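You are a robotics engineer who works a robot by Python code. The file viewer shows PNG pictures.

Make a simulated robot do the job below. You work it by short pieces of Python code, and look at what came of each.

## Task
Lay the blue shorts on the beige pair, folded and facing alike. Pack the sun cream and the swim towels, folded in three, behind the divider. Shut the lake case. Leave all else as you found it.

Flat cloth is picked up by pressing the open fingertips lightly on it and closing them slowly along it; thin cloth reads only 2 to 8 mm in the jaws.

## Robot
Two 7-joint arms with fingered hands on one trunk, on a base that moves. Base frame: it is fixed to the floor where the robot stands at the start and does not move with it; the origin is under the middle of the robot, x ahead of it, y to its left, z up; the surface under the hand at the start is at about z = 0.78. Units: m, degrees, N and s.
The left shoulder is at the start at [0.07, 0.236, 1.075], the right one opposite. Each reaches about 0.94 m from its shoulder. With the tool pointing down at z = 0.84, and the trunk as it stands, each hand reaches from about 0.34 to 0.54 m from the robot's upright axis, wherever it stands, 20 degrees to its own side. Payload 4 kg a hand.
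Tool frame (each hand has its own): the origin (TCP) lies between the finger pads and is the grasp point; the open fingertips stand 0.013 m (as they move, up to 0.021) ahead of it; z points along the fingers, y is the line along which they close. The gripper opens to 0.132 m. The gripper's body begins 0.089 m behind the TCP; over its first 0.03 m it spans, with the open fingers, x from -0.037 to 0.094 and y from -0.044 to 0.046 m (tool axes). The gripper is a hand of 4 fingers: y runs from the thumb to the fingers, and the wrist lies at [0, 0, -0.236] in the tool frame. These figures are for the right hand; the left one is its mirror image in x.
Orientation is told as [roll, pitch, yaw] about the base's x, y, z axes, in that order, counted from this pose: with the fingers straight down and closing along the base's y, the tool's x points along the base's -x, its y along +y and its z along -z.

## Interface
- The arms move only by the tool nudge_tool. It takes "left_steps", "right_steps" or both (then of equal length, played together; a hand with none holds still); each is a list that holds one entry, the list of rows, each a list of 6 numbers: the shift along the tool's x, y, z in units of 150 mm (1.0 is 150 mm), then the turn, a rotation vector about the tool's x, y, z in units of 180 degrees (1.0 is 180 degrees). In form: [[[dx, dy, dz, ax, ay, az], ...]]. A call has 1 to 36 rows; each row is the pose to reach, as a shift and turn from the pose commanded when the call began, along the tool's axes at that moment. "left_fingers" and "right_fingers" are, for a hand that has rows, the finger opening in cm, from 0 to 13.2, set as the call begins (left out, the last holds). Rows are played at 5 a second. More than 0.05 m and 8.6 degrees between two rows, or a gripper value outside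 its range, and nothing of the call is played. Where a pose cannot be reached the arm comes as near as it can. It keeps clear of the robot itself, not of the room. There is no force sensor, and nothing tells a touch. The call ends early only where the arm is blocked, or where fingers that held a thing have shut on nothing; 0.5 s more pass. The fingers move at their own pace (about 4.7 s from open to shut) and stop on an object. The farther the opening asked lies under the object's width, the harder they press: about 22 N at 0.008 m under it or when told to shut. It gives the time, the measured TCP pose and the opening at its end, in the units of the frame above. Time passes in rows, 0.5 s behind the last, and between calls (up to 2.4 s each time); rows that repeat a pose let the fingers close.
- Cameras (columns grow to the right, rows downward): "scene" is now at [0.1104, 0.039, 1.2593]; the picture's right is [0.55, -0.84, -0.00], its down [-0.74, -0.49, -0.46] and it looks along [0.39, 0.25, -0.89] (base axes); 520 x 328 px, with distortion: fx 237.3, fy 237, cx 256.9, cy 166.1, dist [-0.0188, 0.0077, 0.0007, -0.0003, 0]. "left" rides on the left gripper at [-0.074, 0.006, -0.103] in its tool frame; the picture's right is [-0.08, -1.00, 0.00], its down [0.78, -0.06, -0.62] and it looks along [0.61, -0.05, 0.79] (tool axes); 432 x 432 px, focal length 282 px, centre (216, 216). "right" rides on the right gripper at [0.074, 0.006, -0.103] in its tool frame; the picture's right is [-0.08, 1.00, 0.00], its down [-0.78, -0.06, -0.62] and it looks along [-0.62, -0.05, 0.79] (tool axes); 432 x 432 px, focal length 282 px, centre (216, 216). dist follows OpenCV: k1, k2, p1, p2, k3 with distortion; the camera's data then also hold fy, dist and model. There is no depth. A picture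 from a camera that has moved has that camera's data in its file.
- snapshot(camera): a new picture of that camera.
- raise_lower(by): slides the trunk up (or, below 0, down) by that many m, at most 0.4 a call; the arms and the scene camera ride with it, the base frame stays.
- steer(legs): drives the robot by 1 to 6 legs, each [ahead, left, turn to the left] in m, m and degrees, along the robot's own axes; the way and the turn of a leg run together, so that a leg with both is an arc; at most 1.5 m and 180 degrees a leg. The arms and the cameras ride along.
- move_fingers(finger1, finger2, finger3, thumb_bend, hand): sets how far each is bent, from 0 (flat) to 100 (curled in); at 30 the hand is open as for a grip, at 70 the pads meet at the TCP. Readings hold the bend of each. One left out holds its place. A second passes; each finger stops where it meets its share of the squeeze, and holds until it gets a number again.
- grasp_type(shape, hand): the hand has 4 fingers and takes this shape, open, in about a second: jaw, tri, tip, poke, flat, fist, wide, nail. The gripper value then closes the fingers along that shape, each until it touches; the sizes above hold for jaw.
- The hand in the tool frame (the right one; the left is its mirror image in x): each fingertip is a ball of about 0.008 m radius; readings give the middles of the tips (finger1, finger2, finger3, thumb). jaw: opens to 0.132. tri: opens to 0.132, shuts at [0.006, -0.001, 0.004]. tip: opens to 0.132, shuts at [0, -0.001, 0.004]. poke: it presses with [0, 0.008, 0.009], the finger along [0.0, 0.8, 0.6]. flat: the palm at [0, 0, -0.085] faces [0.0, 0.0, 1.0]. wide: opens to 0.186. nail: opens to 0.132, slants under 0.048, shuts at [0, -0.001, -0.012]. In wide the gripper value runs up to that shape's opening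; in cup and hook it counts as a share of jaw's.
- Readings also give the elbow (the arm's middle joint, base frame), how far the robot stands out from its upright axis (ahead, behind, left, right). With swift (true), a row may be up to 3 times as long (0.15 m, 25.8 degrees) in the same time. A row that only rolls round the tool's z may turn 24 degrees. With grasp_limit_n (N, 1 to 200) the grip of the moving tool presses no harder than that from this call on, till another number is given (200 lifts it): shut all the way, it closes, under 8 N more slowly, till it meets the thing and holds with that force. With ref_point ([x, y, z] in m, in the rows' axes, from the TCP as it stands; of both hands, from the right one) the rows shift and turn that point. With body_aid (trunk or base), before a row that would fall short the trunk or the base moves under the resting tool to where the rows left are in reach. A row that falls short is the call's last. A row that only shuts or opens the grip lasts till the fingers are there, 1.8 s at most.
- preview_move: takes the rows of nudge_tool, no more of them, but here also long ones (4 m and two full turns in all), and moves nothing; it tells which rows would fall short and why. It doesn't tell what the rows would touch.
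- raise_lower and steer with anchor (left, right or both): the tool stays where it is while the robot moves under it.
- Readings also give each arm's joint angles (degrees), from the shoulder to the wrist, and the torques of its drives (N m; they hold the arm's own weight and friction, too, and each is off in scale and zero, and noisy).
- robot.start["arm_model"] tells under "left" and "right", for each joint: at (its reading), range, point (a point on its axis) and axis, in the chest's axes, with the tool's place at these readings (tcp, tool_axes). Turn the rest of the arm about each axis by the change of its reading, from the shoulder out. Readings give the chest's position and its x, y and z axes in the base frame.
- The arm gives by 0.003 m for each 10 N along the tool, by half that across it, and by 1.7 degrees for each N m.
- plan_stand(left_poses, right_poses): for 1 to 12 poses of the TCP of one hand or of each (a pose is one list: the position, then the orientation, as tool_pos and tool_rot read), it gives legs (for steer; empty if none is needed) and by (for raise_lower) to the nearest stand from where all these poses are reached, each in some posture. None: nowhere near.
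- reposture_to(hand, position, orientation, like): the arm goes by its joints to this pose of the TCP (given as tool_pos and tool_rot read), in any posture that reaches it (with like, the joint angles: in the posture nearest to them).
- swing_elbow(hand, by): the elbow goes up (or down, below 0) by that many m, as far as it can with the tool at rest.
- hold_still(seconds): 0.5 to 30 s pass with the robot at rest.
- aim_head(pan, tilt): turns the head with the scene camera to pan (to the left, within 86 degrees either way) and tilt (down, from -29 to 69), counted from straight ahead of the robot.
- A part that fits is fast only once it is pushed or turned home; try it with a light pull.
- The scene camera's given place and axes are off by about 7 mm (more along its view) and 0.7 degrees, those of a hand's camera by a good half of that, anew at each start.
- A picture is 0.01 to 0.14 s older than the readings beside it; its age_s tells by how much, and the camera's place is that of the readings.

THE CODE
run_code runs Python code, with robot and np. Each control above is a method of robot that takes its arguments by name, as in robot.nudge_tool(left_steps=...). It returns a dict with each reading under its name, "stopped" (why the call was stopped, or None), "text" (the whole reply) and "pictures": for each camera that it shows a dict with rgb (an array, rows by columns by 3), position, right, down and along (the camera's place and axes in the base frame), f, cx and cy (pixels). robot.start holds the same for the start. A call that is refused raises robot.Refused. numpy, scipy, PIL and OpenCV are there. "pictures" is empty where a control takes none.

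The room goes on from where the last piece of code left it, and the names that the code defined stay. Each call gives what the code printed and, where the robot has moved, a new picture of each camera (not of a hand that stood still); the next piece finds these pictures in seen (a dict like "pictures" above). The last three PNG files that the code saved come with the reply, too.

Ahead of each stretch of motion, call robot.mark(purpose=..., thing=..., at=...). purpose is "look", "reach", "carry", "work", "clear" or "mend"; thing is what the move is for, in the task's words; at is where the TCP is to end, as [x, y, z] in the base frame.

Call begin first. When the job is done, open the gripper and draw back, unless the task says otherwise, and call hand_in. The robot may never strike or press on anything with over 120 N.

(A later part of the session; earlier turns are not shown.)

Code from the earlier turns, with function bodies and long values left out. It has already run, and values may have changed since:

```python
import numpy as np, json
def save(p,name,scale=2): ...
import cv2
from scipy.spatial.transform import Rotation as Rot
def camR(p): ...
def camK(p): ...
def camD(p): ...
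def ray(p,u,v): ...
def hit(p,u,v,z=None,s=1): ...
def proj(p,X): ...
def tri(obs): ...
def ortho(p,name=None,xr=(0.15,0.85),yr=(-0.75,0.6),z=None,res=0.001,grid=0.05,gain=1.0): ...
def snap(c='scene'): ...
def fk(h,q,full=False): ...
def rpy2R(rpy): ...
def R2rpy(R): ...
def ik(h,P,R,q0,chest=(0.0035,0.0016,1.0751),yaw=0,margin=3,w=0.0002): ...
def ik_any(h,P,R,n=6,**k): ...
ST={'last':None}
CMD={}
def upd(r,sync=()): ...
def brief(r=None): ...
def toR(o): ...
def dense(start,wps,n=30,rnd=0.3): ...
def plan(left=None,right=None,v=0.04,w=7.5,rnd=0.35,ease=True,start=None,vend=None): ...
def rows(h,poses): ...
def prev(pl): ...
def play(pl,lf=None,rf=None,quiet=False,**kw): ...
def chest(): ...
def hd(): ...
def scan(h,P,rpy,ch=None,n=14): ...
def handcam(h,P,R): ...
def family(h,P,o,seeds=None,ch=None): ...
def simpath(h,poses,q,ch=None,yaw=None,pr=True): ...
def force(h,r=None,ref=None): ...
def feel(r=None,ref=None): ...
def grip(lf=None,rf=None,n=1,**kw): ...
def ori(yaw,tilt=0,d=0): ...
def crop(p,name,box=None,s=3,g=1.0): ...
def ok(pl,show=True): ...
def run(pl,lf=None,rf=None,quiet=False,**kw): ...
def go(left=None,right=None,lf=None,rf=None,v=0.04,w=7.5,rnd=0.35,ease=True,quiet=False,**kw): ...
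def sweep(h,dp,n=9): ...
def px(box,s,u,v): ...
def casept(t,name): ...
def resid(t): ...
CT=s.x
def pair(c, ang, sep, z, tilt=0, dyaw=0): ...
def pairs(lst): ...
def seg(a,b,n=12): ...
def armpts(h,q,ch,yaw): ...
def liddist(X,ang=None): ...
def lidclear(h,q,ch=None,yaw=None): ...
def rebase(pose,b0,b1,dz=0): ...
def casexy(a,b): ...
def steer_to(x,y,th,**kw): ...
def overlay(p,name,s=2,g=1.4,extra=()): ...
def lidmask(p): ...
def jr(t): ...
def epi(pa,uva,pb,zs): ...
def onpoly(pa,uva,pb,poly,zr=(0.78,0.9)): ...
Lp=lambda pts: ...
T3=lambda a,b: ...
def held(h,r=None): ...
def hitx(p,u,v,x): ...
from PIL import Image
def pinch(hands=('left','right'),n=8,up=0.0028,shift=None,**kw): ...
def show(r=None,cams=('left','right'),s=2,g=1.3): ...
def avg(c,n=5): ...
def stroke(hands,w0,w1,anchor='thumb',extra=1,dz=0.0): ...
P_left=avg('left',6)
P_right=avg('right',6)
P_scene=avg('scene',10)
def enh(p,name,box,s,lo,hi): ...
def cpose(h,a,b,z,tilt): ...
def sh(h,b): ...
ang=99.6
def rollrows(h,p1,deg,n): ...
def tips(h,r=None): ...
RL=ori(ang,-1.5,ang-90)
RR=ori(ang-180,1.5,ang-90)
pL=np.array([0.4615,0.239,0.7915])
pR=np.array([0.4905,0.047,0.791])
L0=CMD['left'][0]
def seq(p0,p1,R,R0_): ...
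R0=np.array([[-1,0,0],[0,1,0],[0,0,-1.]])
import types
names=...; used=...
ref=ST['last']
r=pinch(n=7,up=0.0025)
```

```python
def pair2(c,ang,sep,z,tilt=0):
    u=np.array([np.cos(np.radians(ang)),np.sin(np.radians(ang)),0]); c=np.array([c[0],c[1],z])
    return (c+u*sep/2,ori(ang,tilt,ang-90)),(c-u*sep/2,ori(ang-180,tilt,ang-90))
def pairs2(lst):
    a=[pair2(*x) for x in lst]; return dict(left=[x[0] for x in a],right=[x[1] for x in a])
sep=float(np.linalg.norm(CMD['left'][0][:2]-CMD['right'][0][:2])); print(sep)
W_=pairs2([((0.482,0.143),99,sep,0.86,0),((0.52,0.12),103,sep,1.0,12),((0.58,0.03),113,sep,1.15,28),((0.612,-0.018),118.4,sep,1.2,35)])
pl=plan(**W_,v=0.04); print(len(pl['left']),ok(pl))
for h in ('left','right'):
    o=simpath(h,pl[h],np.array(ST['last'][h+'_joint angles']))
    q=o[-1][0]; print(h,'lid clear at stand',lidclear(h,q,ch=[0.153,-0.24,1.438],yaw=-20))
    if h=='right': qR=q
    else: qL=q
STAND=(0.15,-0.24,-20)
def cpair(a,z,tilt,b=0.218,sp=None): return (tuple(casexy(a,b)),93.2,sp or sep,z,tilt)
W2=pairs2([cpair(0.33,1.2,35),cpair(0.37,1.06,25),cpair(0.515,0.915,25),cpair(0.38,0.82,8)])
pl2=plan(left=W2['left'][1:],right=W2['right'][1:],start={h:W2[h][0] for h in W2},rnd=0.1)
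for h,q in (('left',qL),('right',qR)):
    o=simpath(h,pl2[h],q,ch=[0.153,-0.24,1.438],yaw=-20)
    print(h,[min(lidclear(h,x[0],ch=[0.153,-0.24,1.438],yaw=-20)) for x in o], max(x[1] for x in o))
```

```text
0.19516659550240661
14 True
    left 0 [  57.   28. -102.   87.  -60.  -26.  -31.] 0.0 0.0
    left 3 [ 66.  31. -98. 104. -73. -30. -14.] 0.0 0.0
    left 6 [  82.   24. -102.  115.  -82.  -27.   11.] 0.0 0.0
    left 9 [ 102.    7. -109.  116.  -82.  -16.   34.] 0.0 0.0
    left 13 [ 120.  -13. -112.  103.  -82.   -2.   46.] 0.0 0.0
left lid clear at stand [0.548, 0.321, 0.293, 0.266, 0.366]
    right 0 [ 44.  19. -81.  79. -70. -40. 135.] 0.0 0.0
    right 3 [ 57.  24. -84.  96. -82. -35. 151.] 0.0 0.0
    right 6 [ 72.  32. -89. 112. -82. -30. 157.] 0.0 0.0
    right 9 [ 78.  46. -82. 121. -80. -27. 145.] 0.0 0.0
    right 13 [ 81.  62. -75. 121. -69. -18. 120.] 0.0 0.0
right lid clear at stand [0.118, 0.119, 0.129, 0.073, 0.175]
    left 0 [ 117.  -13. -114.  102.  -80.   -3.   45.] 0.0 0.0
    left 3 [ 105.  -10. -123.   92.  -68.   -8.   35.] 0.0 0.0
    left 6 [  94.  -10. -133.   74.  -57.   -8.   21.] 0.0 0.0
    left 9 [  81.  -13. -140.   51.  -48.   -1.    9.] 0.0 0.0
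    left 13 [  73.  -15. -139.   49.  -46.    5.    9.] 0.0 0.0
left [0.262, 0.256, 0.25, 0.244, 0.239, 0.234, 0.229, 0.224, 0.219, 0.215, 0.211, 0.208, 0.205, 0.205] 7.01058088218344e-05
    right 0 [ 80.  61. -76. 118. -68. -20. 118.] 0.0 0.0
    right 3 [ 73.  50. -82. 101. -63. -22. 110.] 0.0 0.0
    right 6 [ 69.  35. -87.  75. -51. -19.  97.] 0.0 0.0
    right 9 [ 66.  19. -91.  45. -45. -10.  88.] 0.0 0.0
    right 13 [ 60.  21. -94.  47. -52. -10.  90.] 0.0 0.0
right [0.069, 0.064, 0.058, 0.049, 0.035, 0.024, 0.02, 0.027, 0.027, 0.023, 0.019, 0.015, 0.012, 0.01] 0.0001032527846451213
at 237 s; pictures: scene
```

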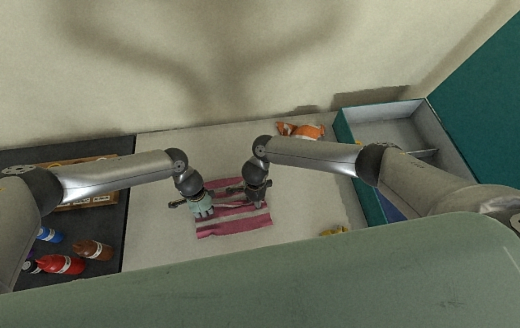

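```python
robot.mark(purpose='carry',thing='pink swim towel',at=[0.612,-0.018,1.2])
r=run(pl)
print(held('left'),held('right'))
print(lidclear('right',np.array(r['right_joint angles']),ch=[0.153,-0.24,1.438],yaw=-20))
show(cams=('scene','left','right'))
```

```text
t 240.1 stopped None base [0.0646, 0.0713, 5.2] chest [0.0675, 0.0679, 1.4387]
  left [0.5664, 0.0664, 1.2003] [-35.0, 0.1, 118.4] w 0.0 q [125.9, -15.5, -115.9, 104.8, -74.8, 2.5, 48.4] elb [0.3939, 0.2149, 1.62]
  right [0.6591, -0.1044, 1.2005] [35.1, 0.2, -61.6] w 0.0 q [93.8, 63.2, -89.6, 121.8, -62.9, -16.4, 121.7] elb [0.3619, -0.4371, 1.4511]
{'dy': np.float64(0.0178), 'dz': np.float64(0.0027), 'dist': np.float64(0.018)} {'dy': np.float64(0.0169), 'dz': np.float64(0.0031), 'dist': np.float64(0.0172)}
[0.147, 0.144, 0.133, 0.077, 0.178]
at 242 s; pictures: scene, right, left, s.png, l.png, r.png
```

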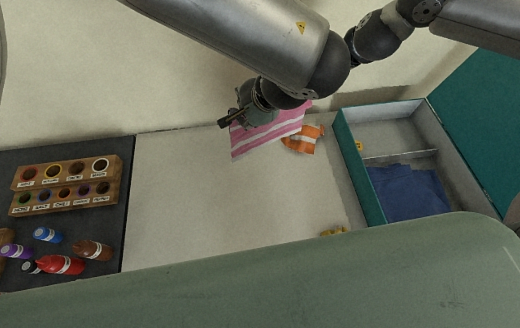

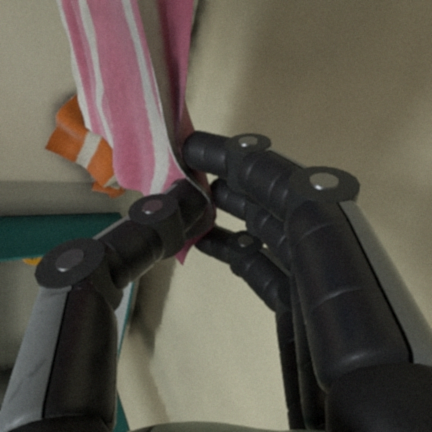

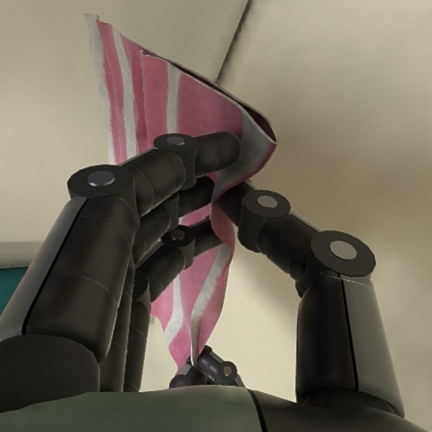

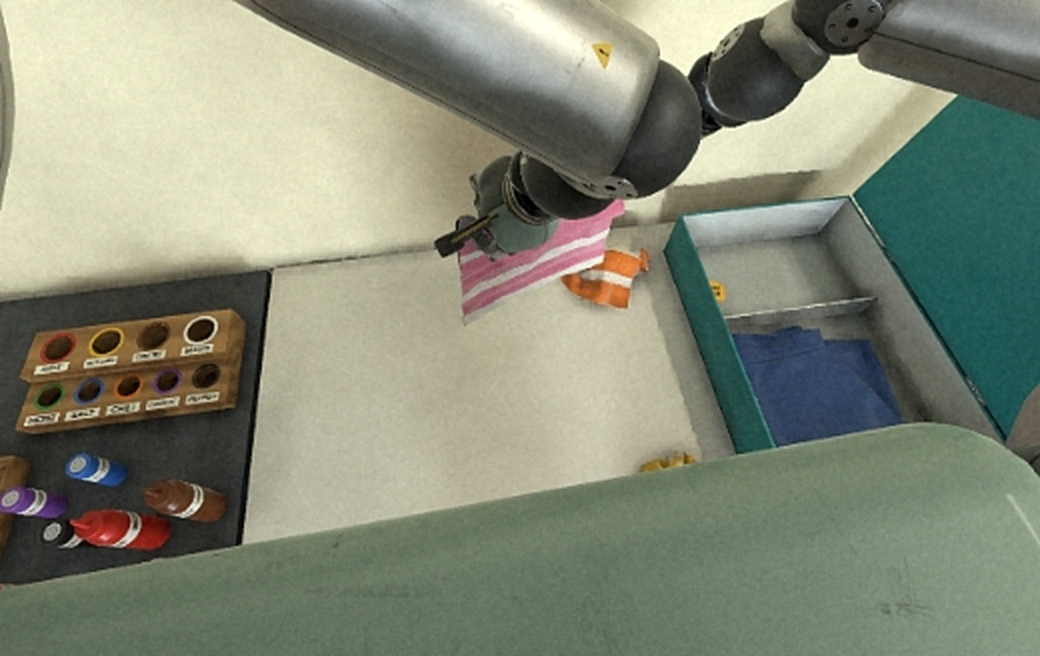

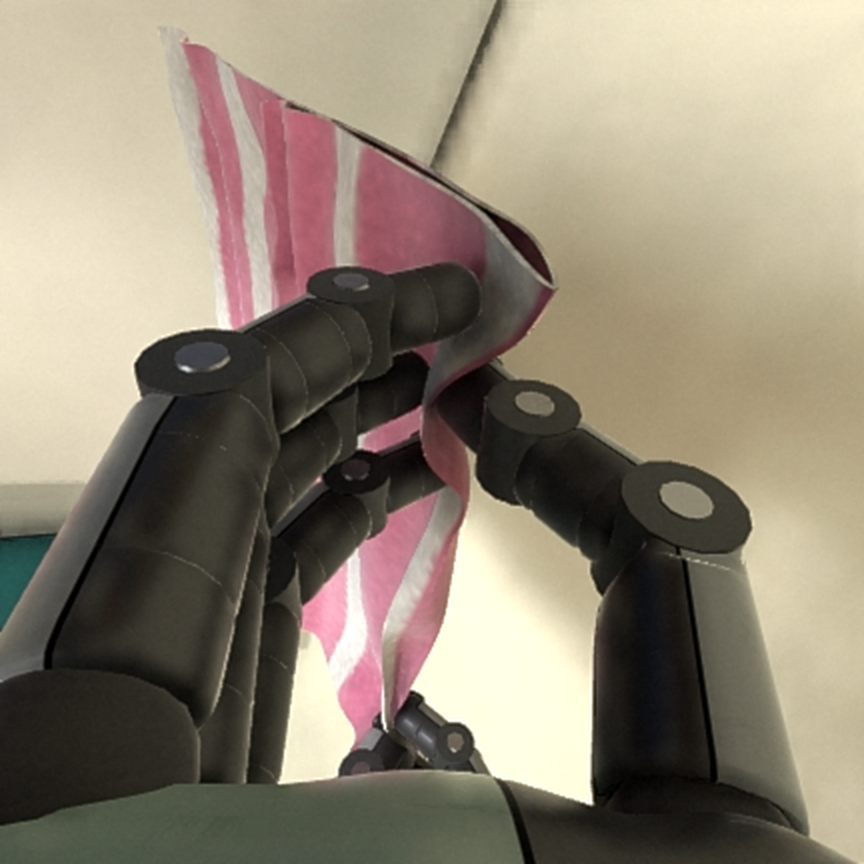

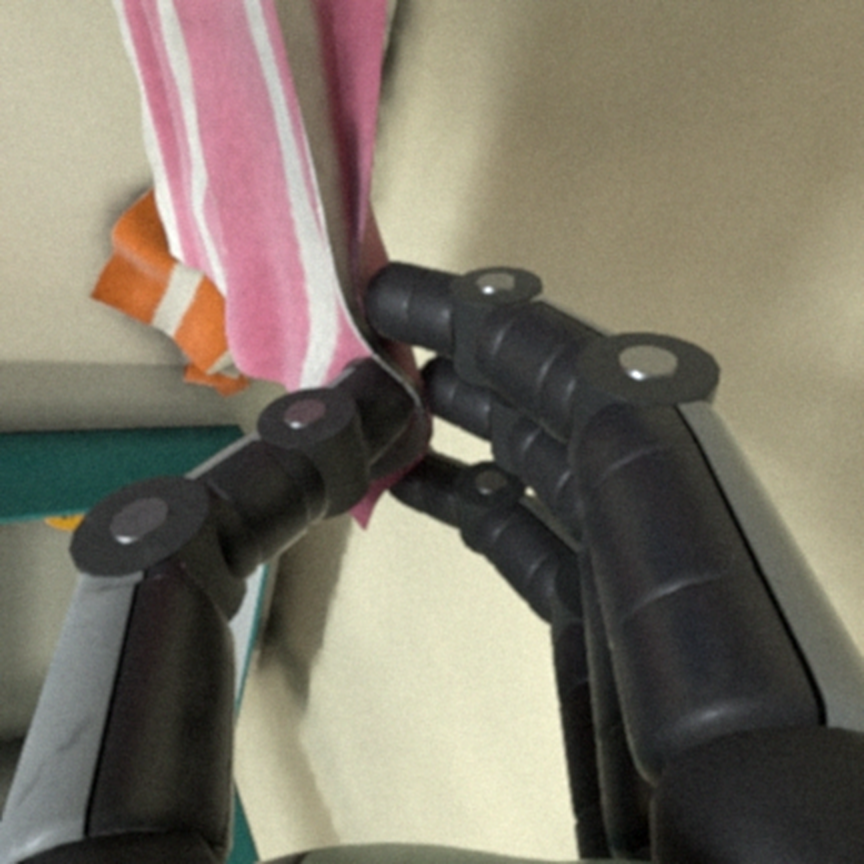

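```python
X,e=tri([(P_left,163,30,2),(P_scene,463,324,2)]); print('bottom-left corner',X.round(3),np.round(e,4))
assert X[2]>0.91
robot.mark(purpose='carry',thing='pink swim towel to the lake case',at=[0.607,-0.554,1.2])
r=steer_to(*STAND)
print(r['text'][:200]); print(held('left'),held('right'))
show(cams=('scene','left','right'))
overlay(P_scene,'s.png')
```

```text
bottom-left corner [0.556 0.117 0.961] [0.0013 0.0013]
t 244.1 stopped None base [0.145, -0.2413, -20.3] chest [0.1478, -0.2511, 1.4389]
  left [0.5977, -0.4639, 1.1993] [-35.1, -0.1, 92.9] w 0.0 q [125.9, -15.1, -115.9, 105.4, -74.9, 2.1, 48.7] elb [0.5079, -0.2509, 1.62]
  right [0.6078, -0.6576, 1.1994] [35.1, 0.4, -87.2] w 0.0 q [93.9, 62.9, -89.6, 122.1, -63.2, -16.7, 122.4] elb [0.1991, -0.8271, 1.452]
clock: 244.1
left_tool_pos: [0.5977, -0.4639, 1.1993]
left_tool_rot: [-35.1, -0.1, 92.9]
left_width: 0.0
left_shape: jaw
left_bend: [74.0, 70.0, 74.0, 69.0]
left_fingertips: [[-0.0232, -0.0009, 0.0033
{'dy': np.float64(0.0184), 'dz': np.float64(0.0026), 'dist': np.float64(0.0186)} {'dy': np.float64(0.0169), 'dz': np.float64(0.0031), 'dist': np.float64(0.0172)}
at 247 s; pictures: scene, right, left, l.png, r.png, s.png
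```

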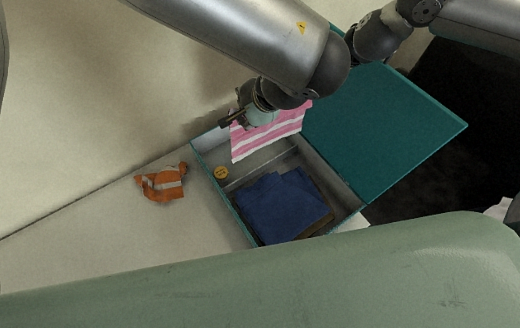

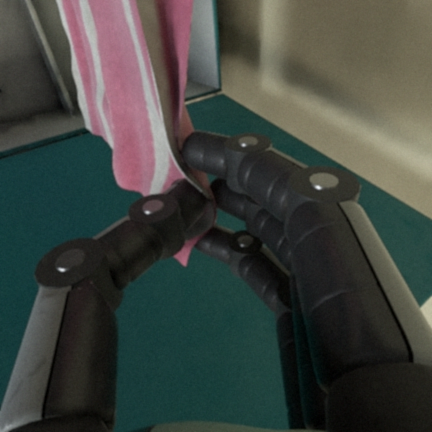

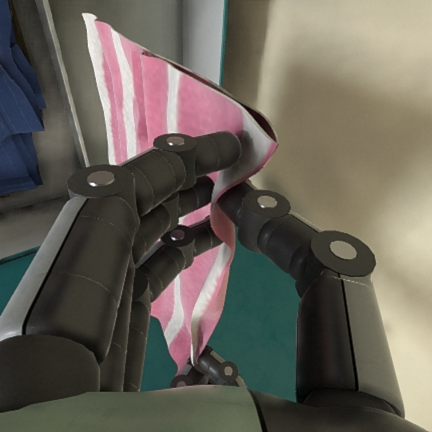

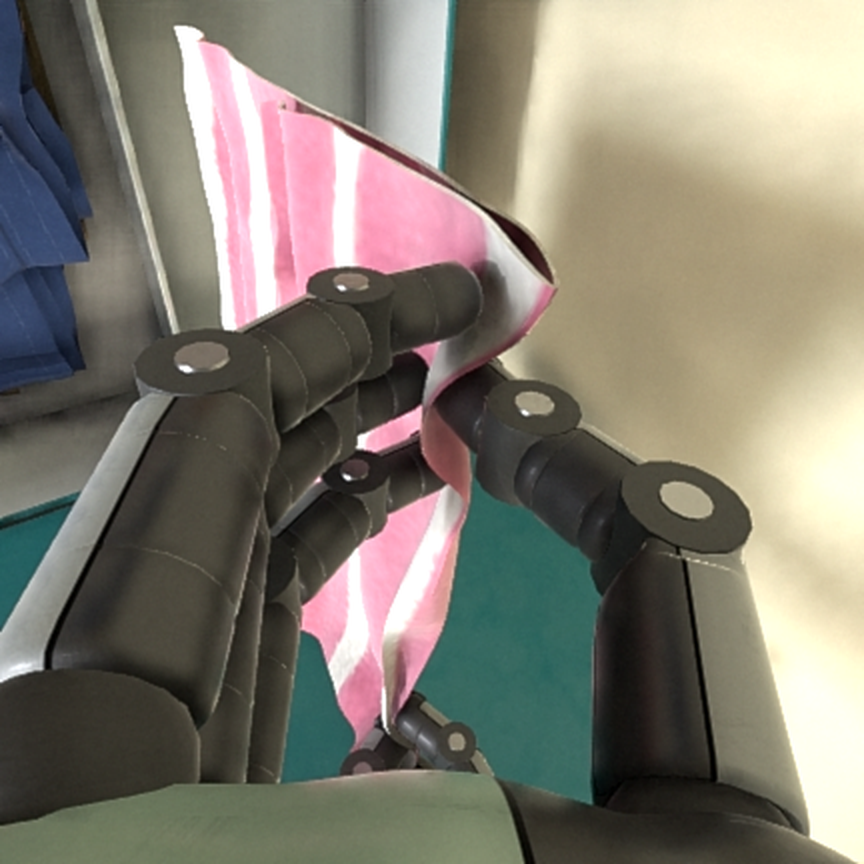

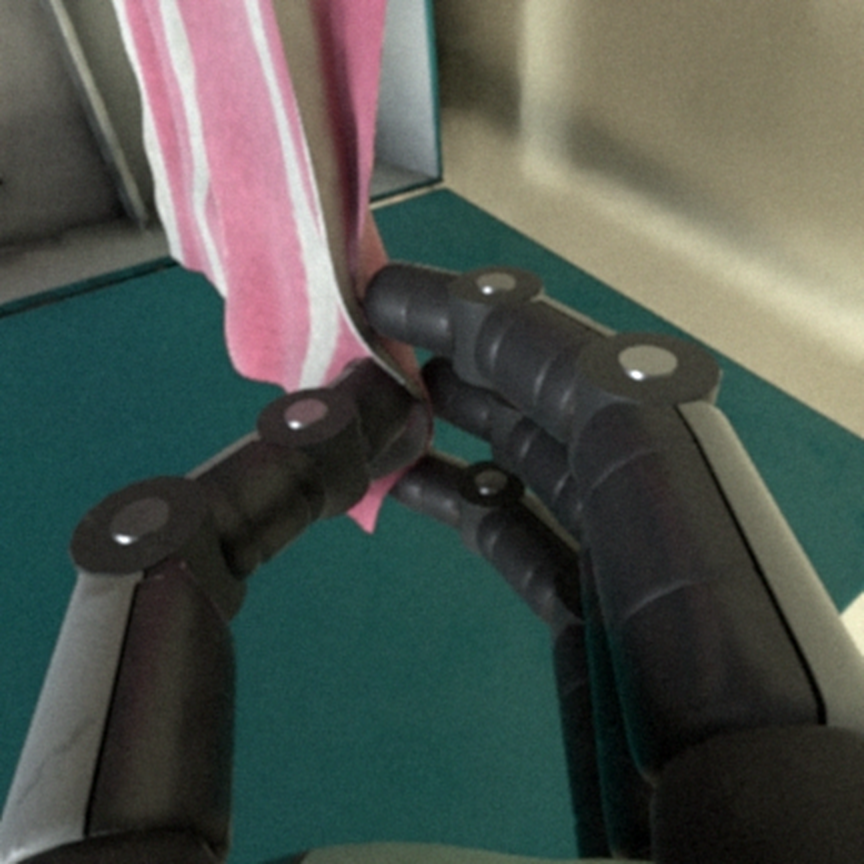

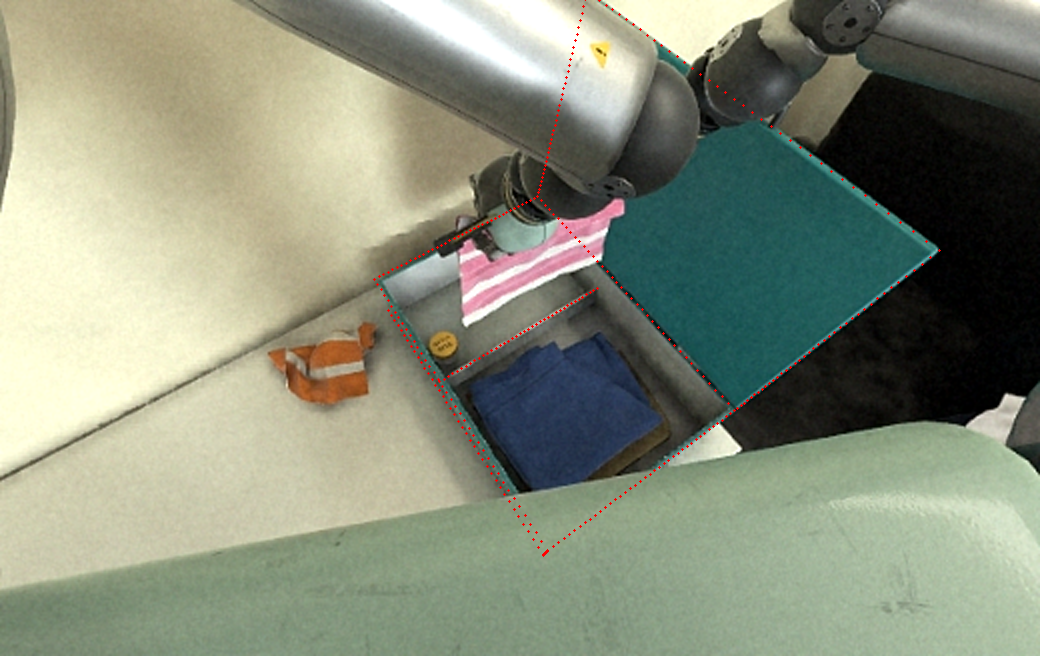

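```python
def toab(X):
    d=np.array(X)-np.array([CT[0],CT[1],0]); return np.array([d@casept(CT,'ex'),d@casept(CT,'ey'),X[2]]).round(4)
P_scene=avg('scene',4)
crop(P_scene,'s.png',(200,80,330,200),8,1.2)
X,e=tri([(P_left,175,29,2),(P_scene,463,326,2)]); print('bottom-left',toab(X),np.round(e,4))
X,e=tri([(P_right,174,258,2),(P_scene,603,259,2)]); print('bottom-right',toab(X),np.round(e,4))
X,e=tri([(P_right,232,368,2),(P_scene,624,211,2)]); print('short right',toab(X),np.round(e,4))
print('jar',toab(hit(P_scene,443,345,0.823,2)))
print('TCP',toab(CMD['left'][0]),toab(CMD['right'][0]))
def cp2(a,z,tilt,b=0.218,lean=0,sp=None):
    L,Rr=pair2(casexy(a,b),93.2,sp or sep,z,tilt)
    Rl=Rot.from_rotvec(-casept(CT,'ex')*np.radians(lean)).as_matrix()   # top of the right hand leans to the left
    return L,(Rr[0],Rl@Rr[1])
def cps(lst):
    a=[cp2(*x) for x in lst]; return dict(left=[x[0] for x in a],right=[x[1] for x in a])
print('wrist b with lean',toab(cp2(0.38,0.82,0,0.218,6)[1][0]-cp2(0.38,0.82,0,0.218,6)[1][1][:,2]*0.236))
pl2=plan(**cps([(0.365,1.06,25,0.218,3),(0.515,0.915,25,0.218,6),(0.38,0.82,8,0.218,6)]),rnd=0.1)
for h in ('right',):
    o=simpath(h,pl2[h],np.array(ST['last'][h+'_joint angles']))
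    for x in o: print(lidclear(h,x[0]),round(x[1],4))
print(ok(pl2))
```

```text
bottom-left [0.353  0.0787 0.9355] [0.0022 0.0022]
bottom-right [0.3213 0.348  0.9536] [0.0002 0.0002]
short right [0.3075 0.3509 1.086 ] [0.0015 0.0015]
jar [0.3967 0.0509 0.823 ]
TCP [0.3253 0.1284 1.1993] [0.3246 0.3223 1.1994]
wrist b with lean [0.38   0.2909 1.0547]
    right 0 [ 92.  60. -91. 119. -62. -18. 121.] 0.0 0.0
    right 3 [ 84.  47. -97. 103. -58. -22. 116.] 0.0 0.0
    right 6 [  77.   32. -101.   77.  -48.  -19.  106.] 0.0 0.0
    right 9 [  70.   15. -105.   48.  -42.  -11.   98.] 0.0 0.0
    right 13 [  65.   17. -107.   50.  -50.  -11.  101.] 0.0 0.0
[0.138, 0.133, 0.112, 0.064, 0.166] 0.0
[0.121, 0.115, 0.084, 0.061, 0.163] 0.0
[0.102, 0.086, 0.08, 0.058, 0.159] 0.0
[0.084, 0.067, 0.075, 0.055, 0.156] 0.0
[0.07, 0.053, 0.07, 0.051, 0.152] 0.0
[0.057, 0.046, 0.068, 0.047, 0.148] 0.0
[0.047, 0.039, 0.068, 0.043, 0.144] 0.0
[0.047, 0.047, 0.069, 0.039, 0.14] 0.0001
[0.062, 0.066, 0.069, 0.035, 0.136] 0.0001
[0.068, 0.072, 0.066, 0.031, 0.132] 0.0
[0.061, 0.07, 0.064, 0.028, 0.129] 0.0
[0.056, 0.067, 0.061, 0.024, 0.125] 0.0
[0.054, 0.066, 0.059, 0.021, 0.122] 0.0
[0.054, 0.064, 0.057, 0.019, 0.12] 0.0
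True
at 254 s; pictures: scene, s.png
```

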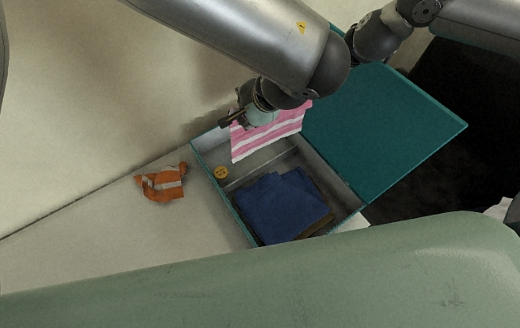

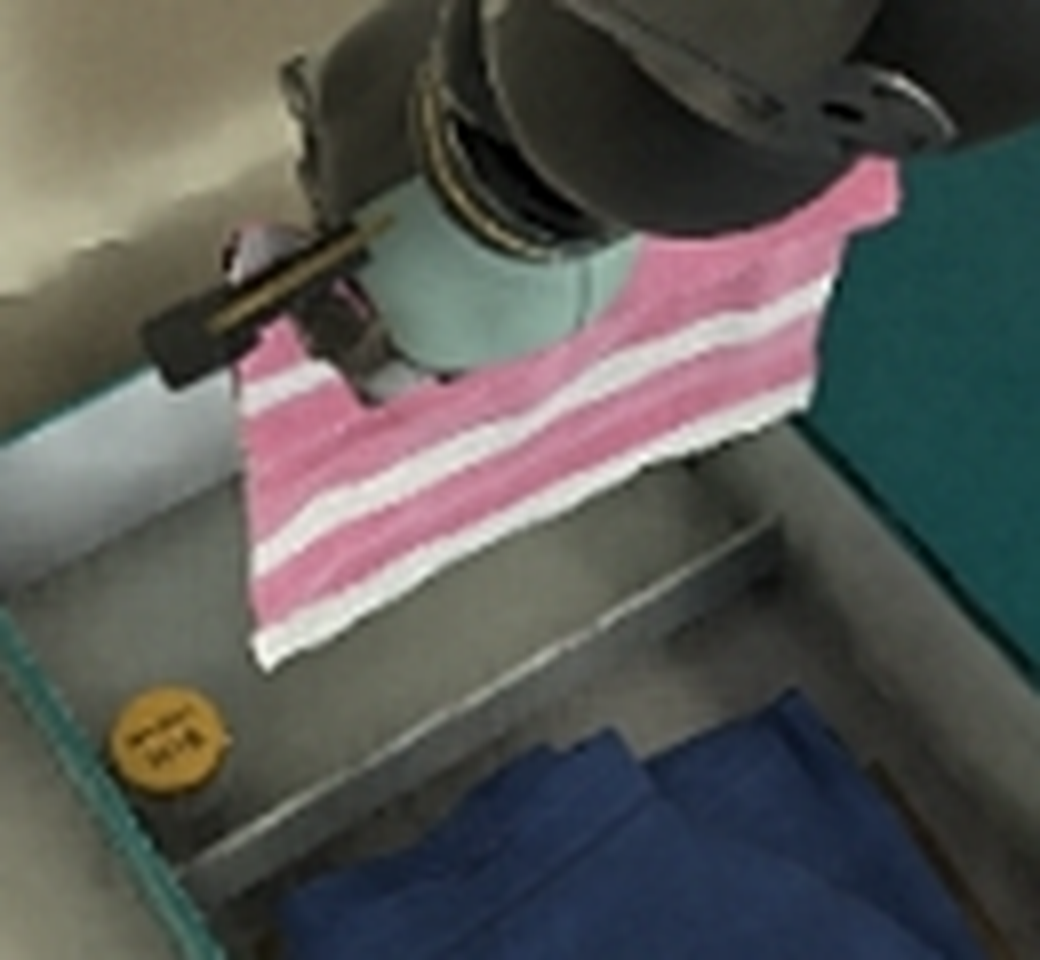

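```python
robot.mark(purpose='carry',thing='pink swim towel into the back compartment',at=list(np.r_[casexy(0.36,0.224),1.055]))
r=go(**cps([(0.345,1.11,29,0.224,2),(0.362,1.055,25,0.224,4)]),v=0.03)
print(lidclear('right',np.array(r['right_joint angles'])))
show(cams=('scene','left','right'))
crop(P_scene,'s.png',(180,90,330,220),7,1.3)
```

```text
t 256.6 stopped None base [0.145, -0.2413, -20.3] chest [0.1492, -0.2449, 1.4376]
  left [0.6337, -0.4586, 1.0553] [-25.1, 0.2, 93.2] w 0.0 q [104.1, -10.5, -123.9, 92.4, -67.6, -8.2, 36.0] elb [0.572, -0.2431, 1.503]
  right [0.6459, -0.6529, 1.0559] [25.0, -4.2, -86.6] w 0.0 q [83.4, 48.0, -97.9, 103.0, -57.5, -22.7, 114.2] elb [0.282, -0.7971, 1.404]
[0.082, 0.066, 0.074, 0.052, 0.153]
at 258 s; pictures: scene, right, left, l.png, r.png, s.png
```

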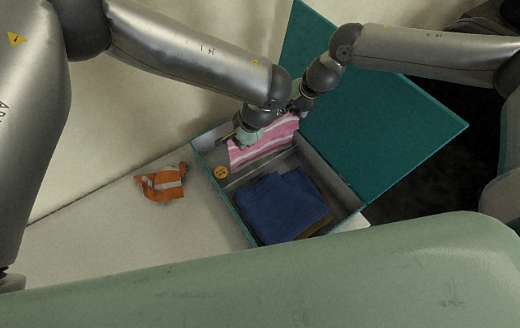

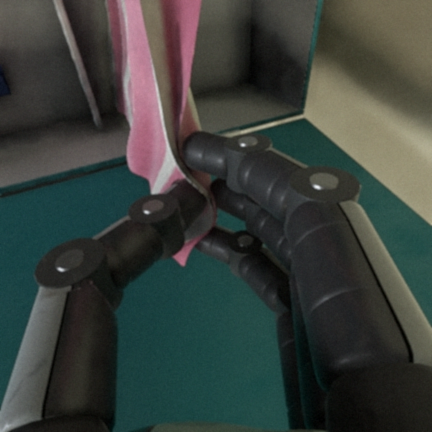

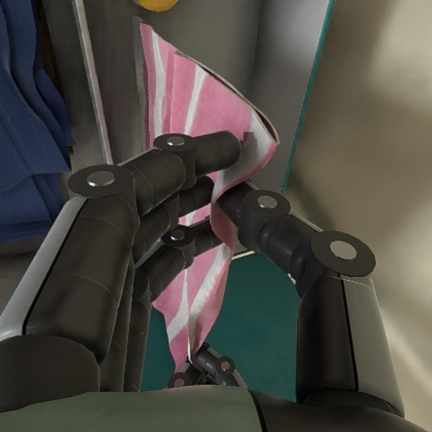

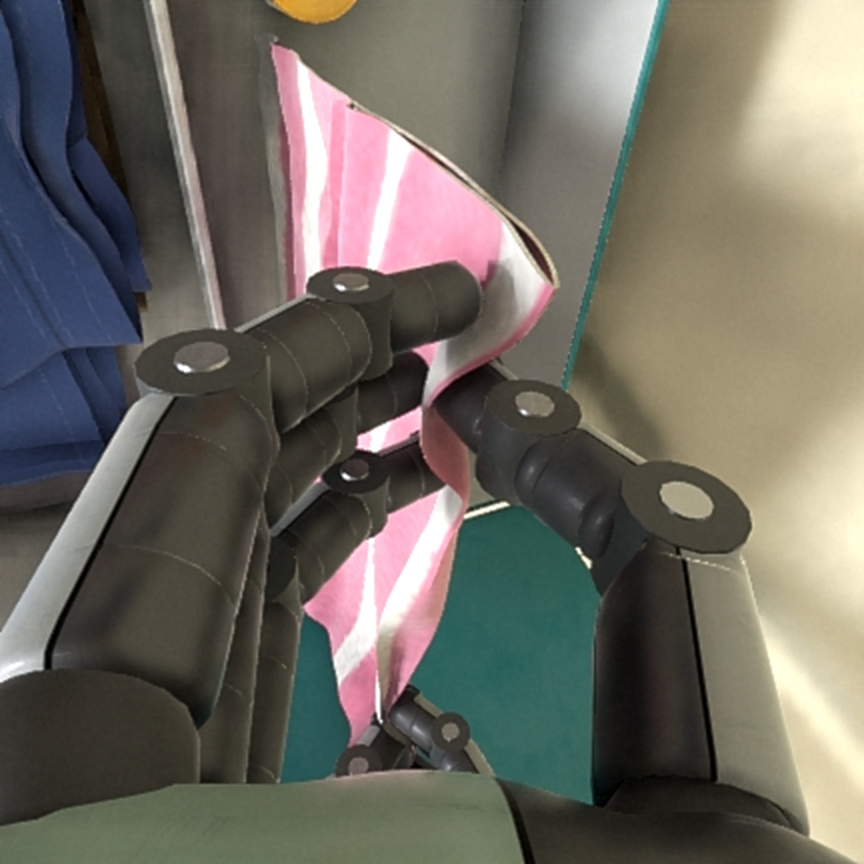

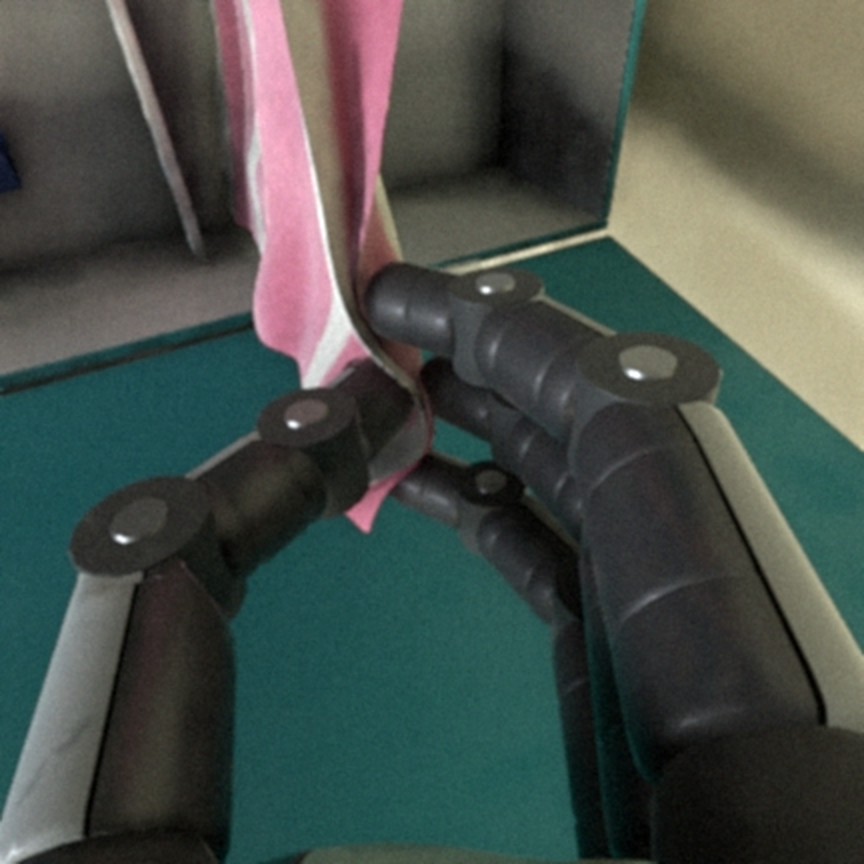

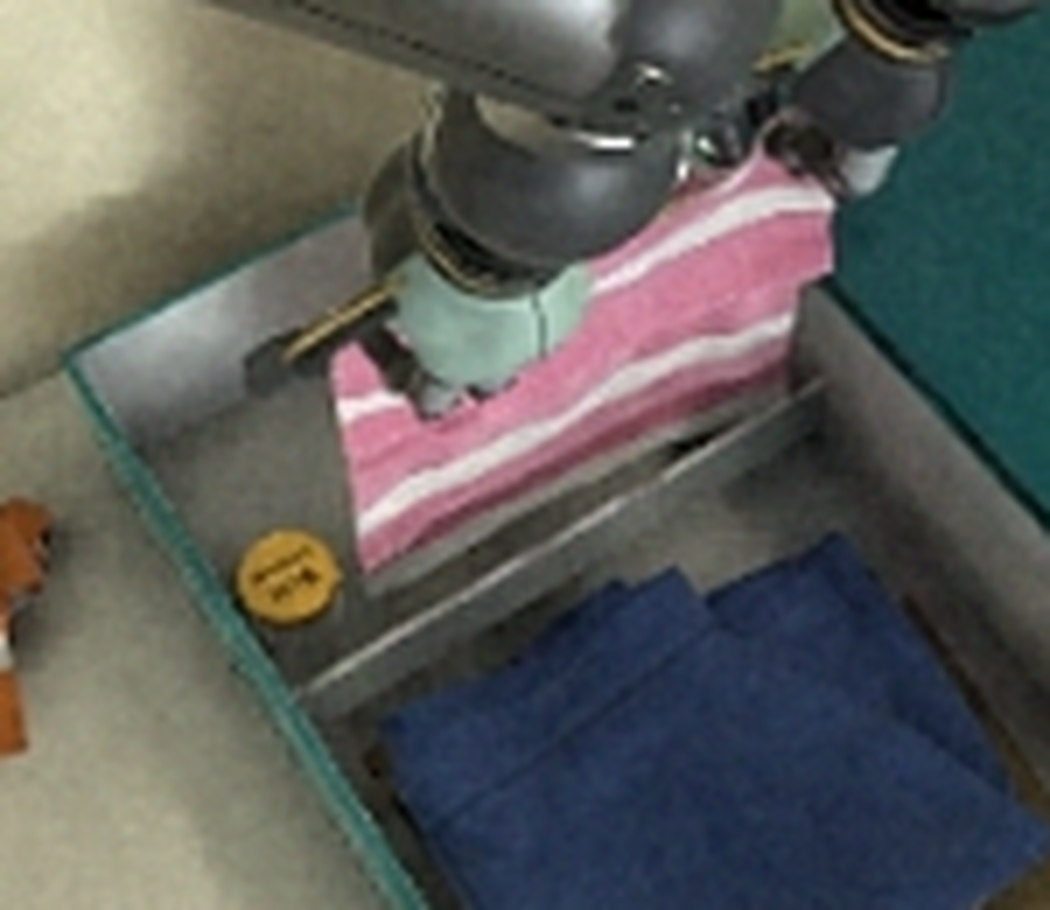

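```python
robot.mark(purpose='work',thing='pink swim towel, lay the first third',at=list(np.r_[casexy(0.505,0.223),0.915]))
r=go(**cps([(0.44,0.985,25,0.223,5),(0.505,0.917,25,0.223,6)]),v=0.022)
print(lidclear('right',np.array(r['right_joint angles'])))
show(cams=('scene','left','right'))
crop(P_scene,'s.png',(180,90,330,220),7,1.3)
```

```text
t 261.7 stopped None base [0.145, -0.2413, -20.3] chest [0.1509, -0.2444, 1.4395]
  left [0.7775, -0.4491, 0.9166] [-25.0, 0.3, 93.1] w 0.0 q [78.1, -6.0, -122.2, 51.4, -56.4, -16.3, -3.1] elb [0.5819, -0.2191, 1.3529]
  right [0.7885, -0.6435, 0.9181] [25.1, -6.1, -86.9] w 0.0 q [71.4, 18.3, -102.2, 51.7, -40.7, -13.0, 96.2] elb [0.3999, -0.673, 1.325]
[0.063, 0.068, 0.068, 0.033, 0.134]
at 262 s; pictures: scene, right, left, l.png, r.png, s.png
```

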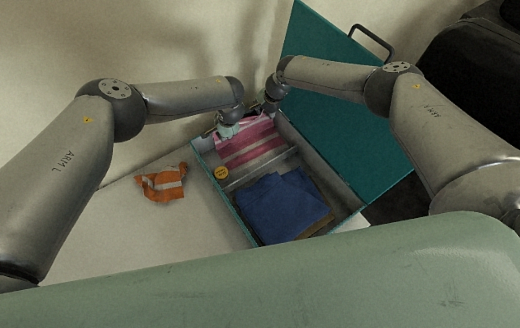

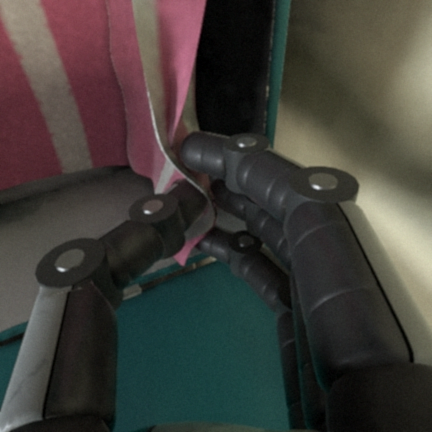

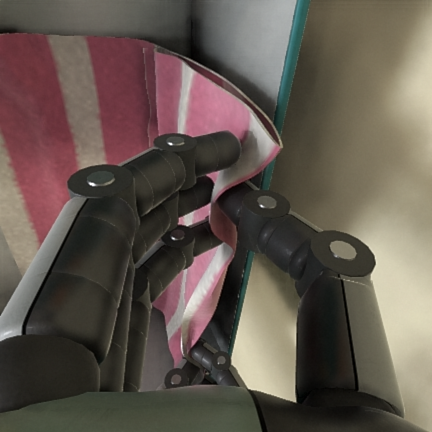

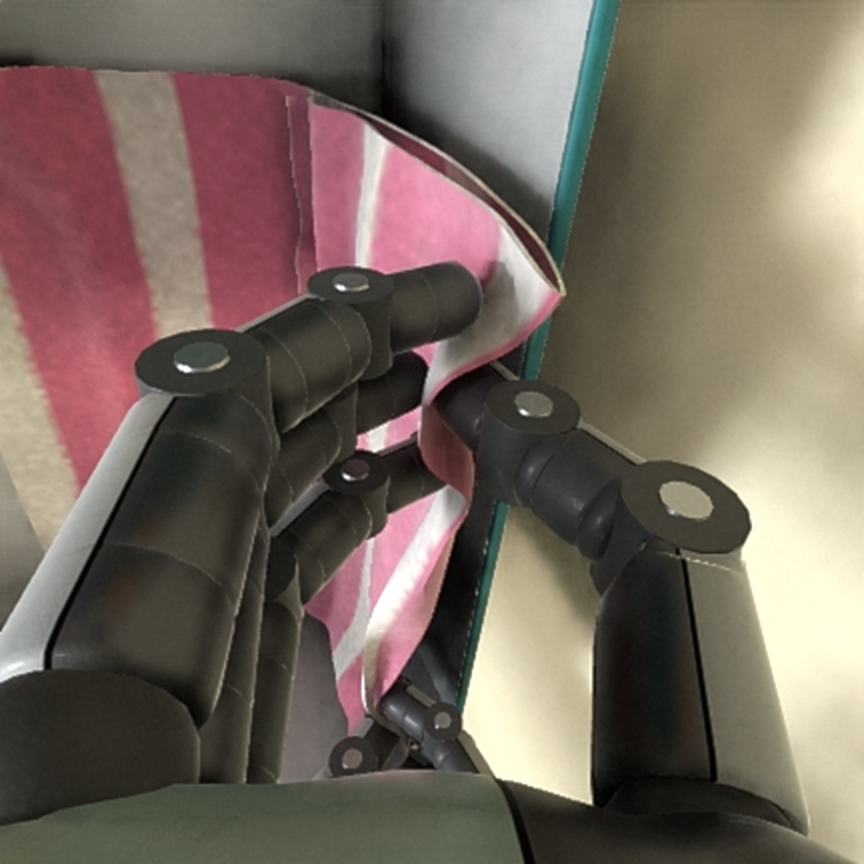

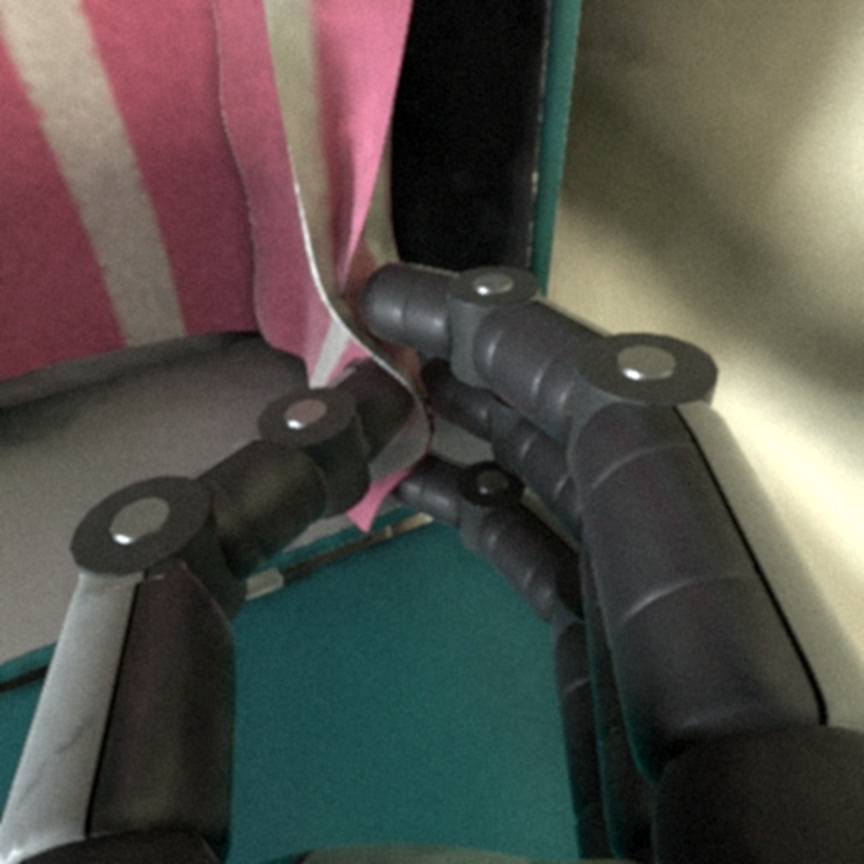

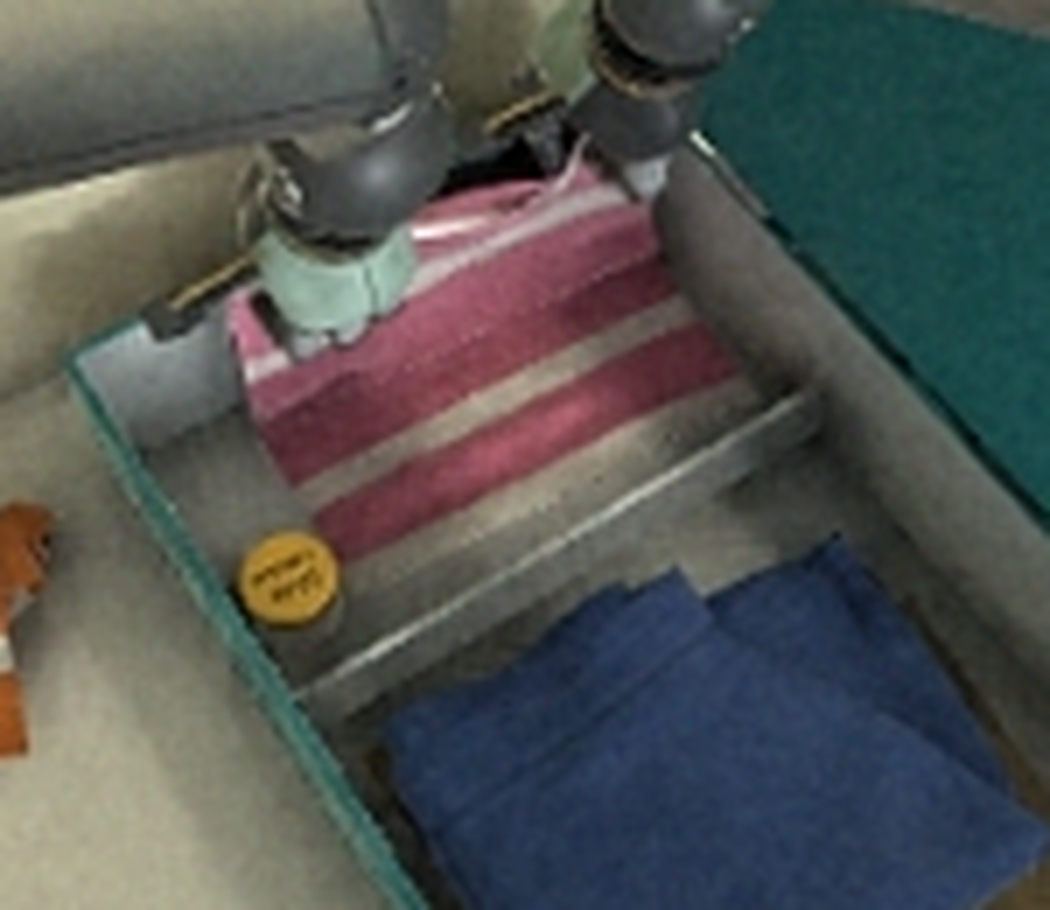

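```python
def corth(p,name,z=0.788,ar=(0.30,0.58),br=(-0.02,0.39),res=0.00045,gain=1.4,grid=0.05):
    A,B=np.meshgrid(np.arange(ar[1],ar[0],-res),np.arange(br[0],br[1],res),indexing='ij')
    X=np.array([CT[0],CT[1],z])+A.reshape(-1,1)*casept(CT,'ex')+B.reshape(-1,1)*casept(CT,'ey')
    uv=proj(p,X).astype(np.float32); im=cv2.remap(p['rgb'],uv[:,0].reshape(A.shape),uv[:,1].reshape(A.shape),cv2.INTER_CUBIC)
    im=np.clip(im.astype(float)*gain,0,255).astype(np.uint8); ov=im.copy()
    As=np.arange(np.ceil(ar[0]/grid)*grid,ar[1],grid); Bs=np.arange(np.ceil(br[0]/grid)*grid,br[1],grid)
    for a in As: cv2.line(ov,(0,int((ar[1]-a)/res)),(im.shape[1],int((ar[1]-a)/res)),(255,255,255),1)
    for b in Bs: cv2.line(ov,(int((b-br[0])/res),0),(int((b-br[0])/res),im.shape[0]),(255,255,255),1)
    im=cv2.addWeighted(ov,0.3,im,0.7,0)
    for a in As: cv2.putText(im,'%.2f'%a,(2,int((ar[1]-a)/res)-2),cv2.FONT_HERSHEY_SIMPLEX,0.4,(255,255,0),1)
    for b in Bs: cv2.putText(im,'%.2f'%b,(int((b-br[0])/res)-14,12),cv2.FONT_HERSHEY_SIMPLEX,0.4,(255,255,0),1)
    Image.fromarray(im).save(name)
corth(P_scene,'s.png'); corth(P_left,'l.png',gain=1.2); corth(P_right,'r.png',gain=1.6)
```

```text
at 262 s; pictures: s.png, l.png, r.png
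```

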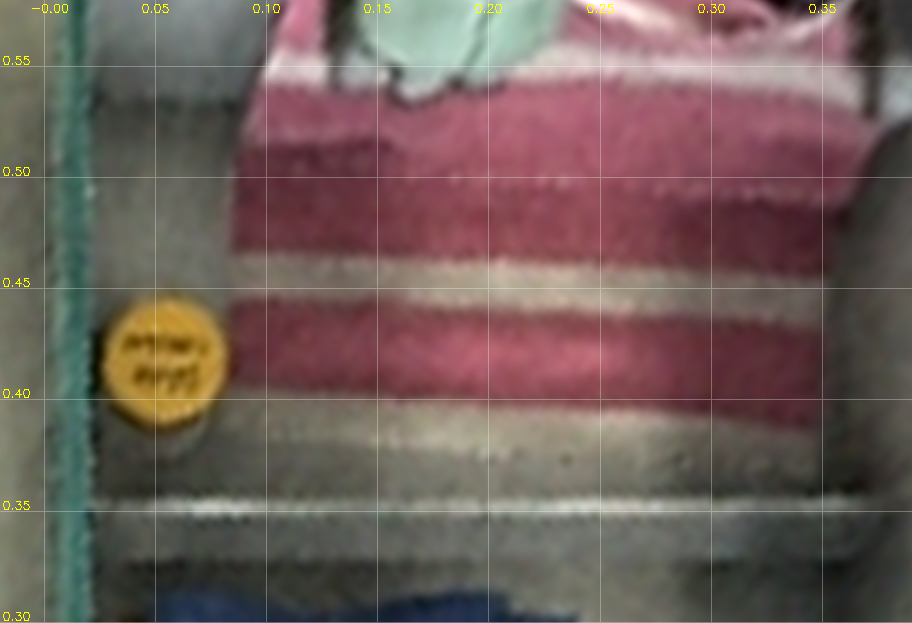

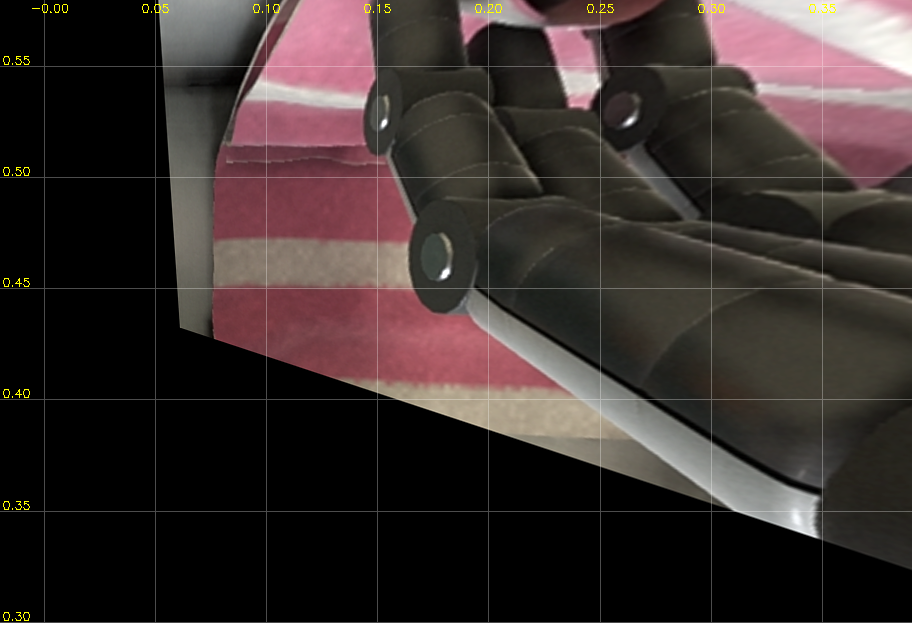

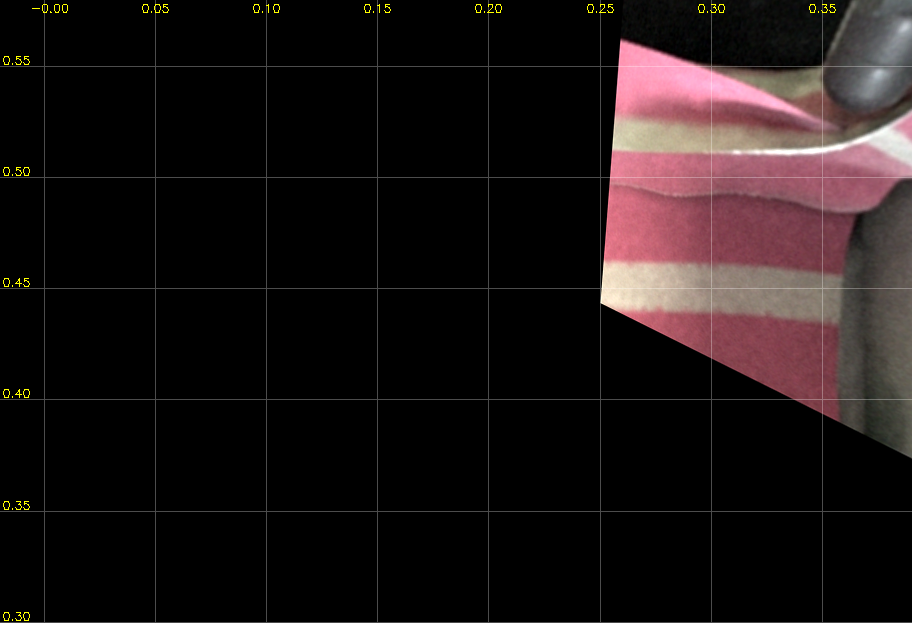

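```python
def cp2(a,z,tilt,b=0.218,lean=0,ang=93.2,sp=None):
    L,Rr=pair2(casexy(a,b),ang,sp or sep,z,tilt)
    Rl=Rot.from_rotvec(-casept(CT,'ex')*np.radians(lean)).as_matrix()
    return L,(Rr[0],Rl@Rr[1])
robot.mark(purpose='work',thing='pink swim towel, lay the two upper thirds',at=list(np.r_[casexy(0.398,0.222),0.827]))
pl=plan(**cps([(0.499,0.927,24,0.223,6),(0.478,0.918,22,0.223,6,92.5),(0.437,0.870,16,0.222,7,91.5),(0.398,0.827,10,0.222,7,91)]),v=0.018)
o=simpath('right',pl['right'],np.array(ST['last']['right_joint angles']),pr=False); print([lidclear('right',x[0]) for x in o[-2:]])
r=run(pl)
print(lidclear('right',np.array(r['right_joint angles']))); feel(r)
show(cams=('scene','left','right'))
crop(P_scene,'s.png',(180,90,330,220),7,1.3)
```

```text
[[0.055, 0.065, 0.061, 0.02, 0.12], [0.057, 0.065, 0.06, 0.019, 0.119]]
t 264.3 stopped None base [0.145, -0.2413, -20.3] chest [0.1503, -0.2442, 1.438]
  left [0.6738, -0.4535, 0.8265] [-10.0, 0.0, 91.0] w 0.0 q [68.1, -8.6, -120.6, 45.6, -54.3, -8.2, -7.8] elb [0.555, -0.2263, 1.2969]
  right [0.6778, -0.6486, 0.8278] [10.4, -6.9, -89.0] w 0.0 q [65.2, 18.5, -104.5, 51.3, -49.0, -14.2, 100.9] elb [0.3851, -0.6678, 1.2889]
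[0.054, 0.065, 0.062, 0.021, 0.121]
  left dev mm [-0.   2.2 -0.5] w 0.0 bend [74.0, 70.0, 74.0, 69.0] tipz [0.0033, 0.0058, 0.004, 0.0038] tq [20.09, -2.35, 4.68, -1.72, -0.25, -0.44, 0.12] F [  2.7  -3.  -42.9]
  right dev mm [0.6 2.3 0.8] w 0.0 bend [74.0, 70.0, 75.0, 69.0] tipz [0.002, 0.006, 0.002, 0.0029] tq [17.42, 1.99, 6.28, -0.7, -0.06, -0.38, 0.09] F [  5.6   3.3 -36.7]
at 264 s; pictures: scene, right, left, l.png, r.png, s.png
```

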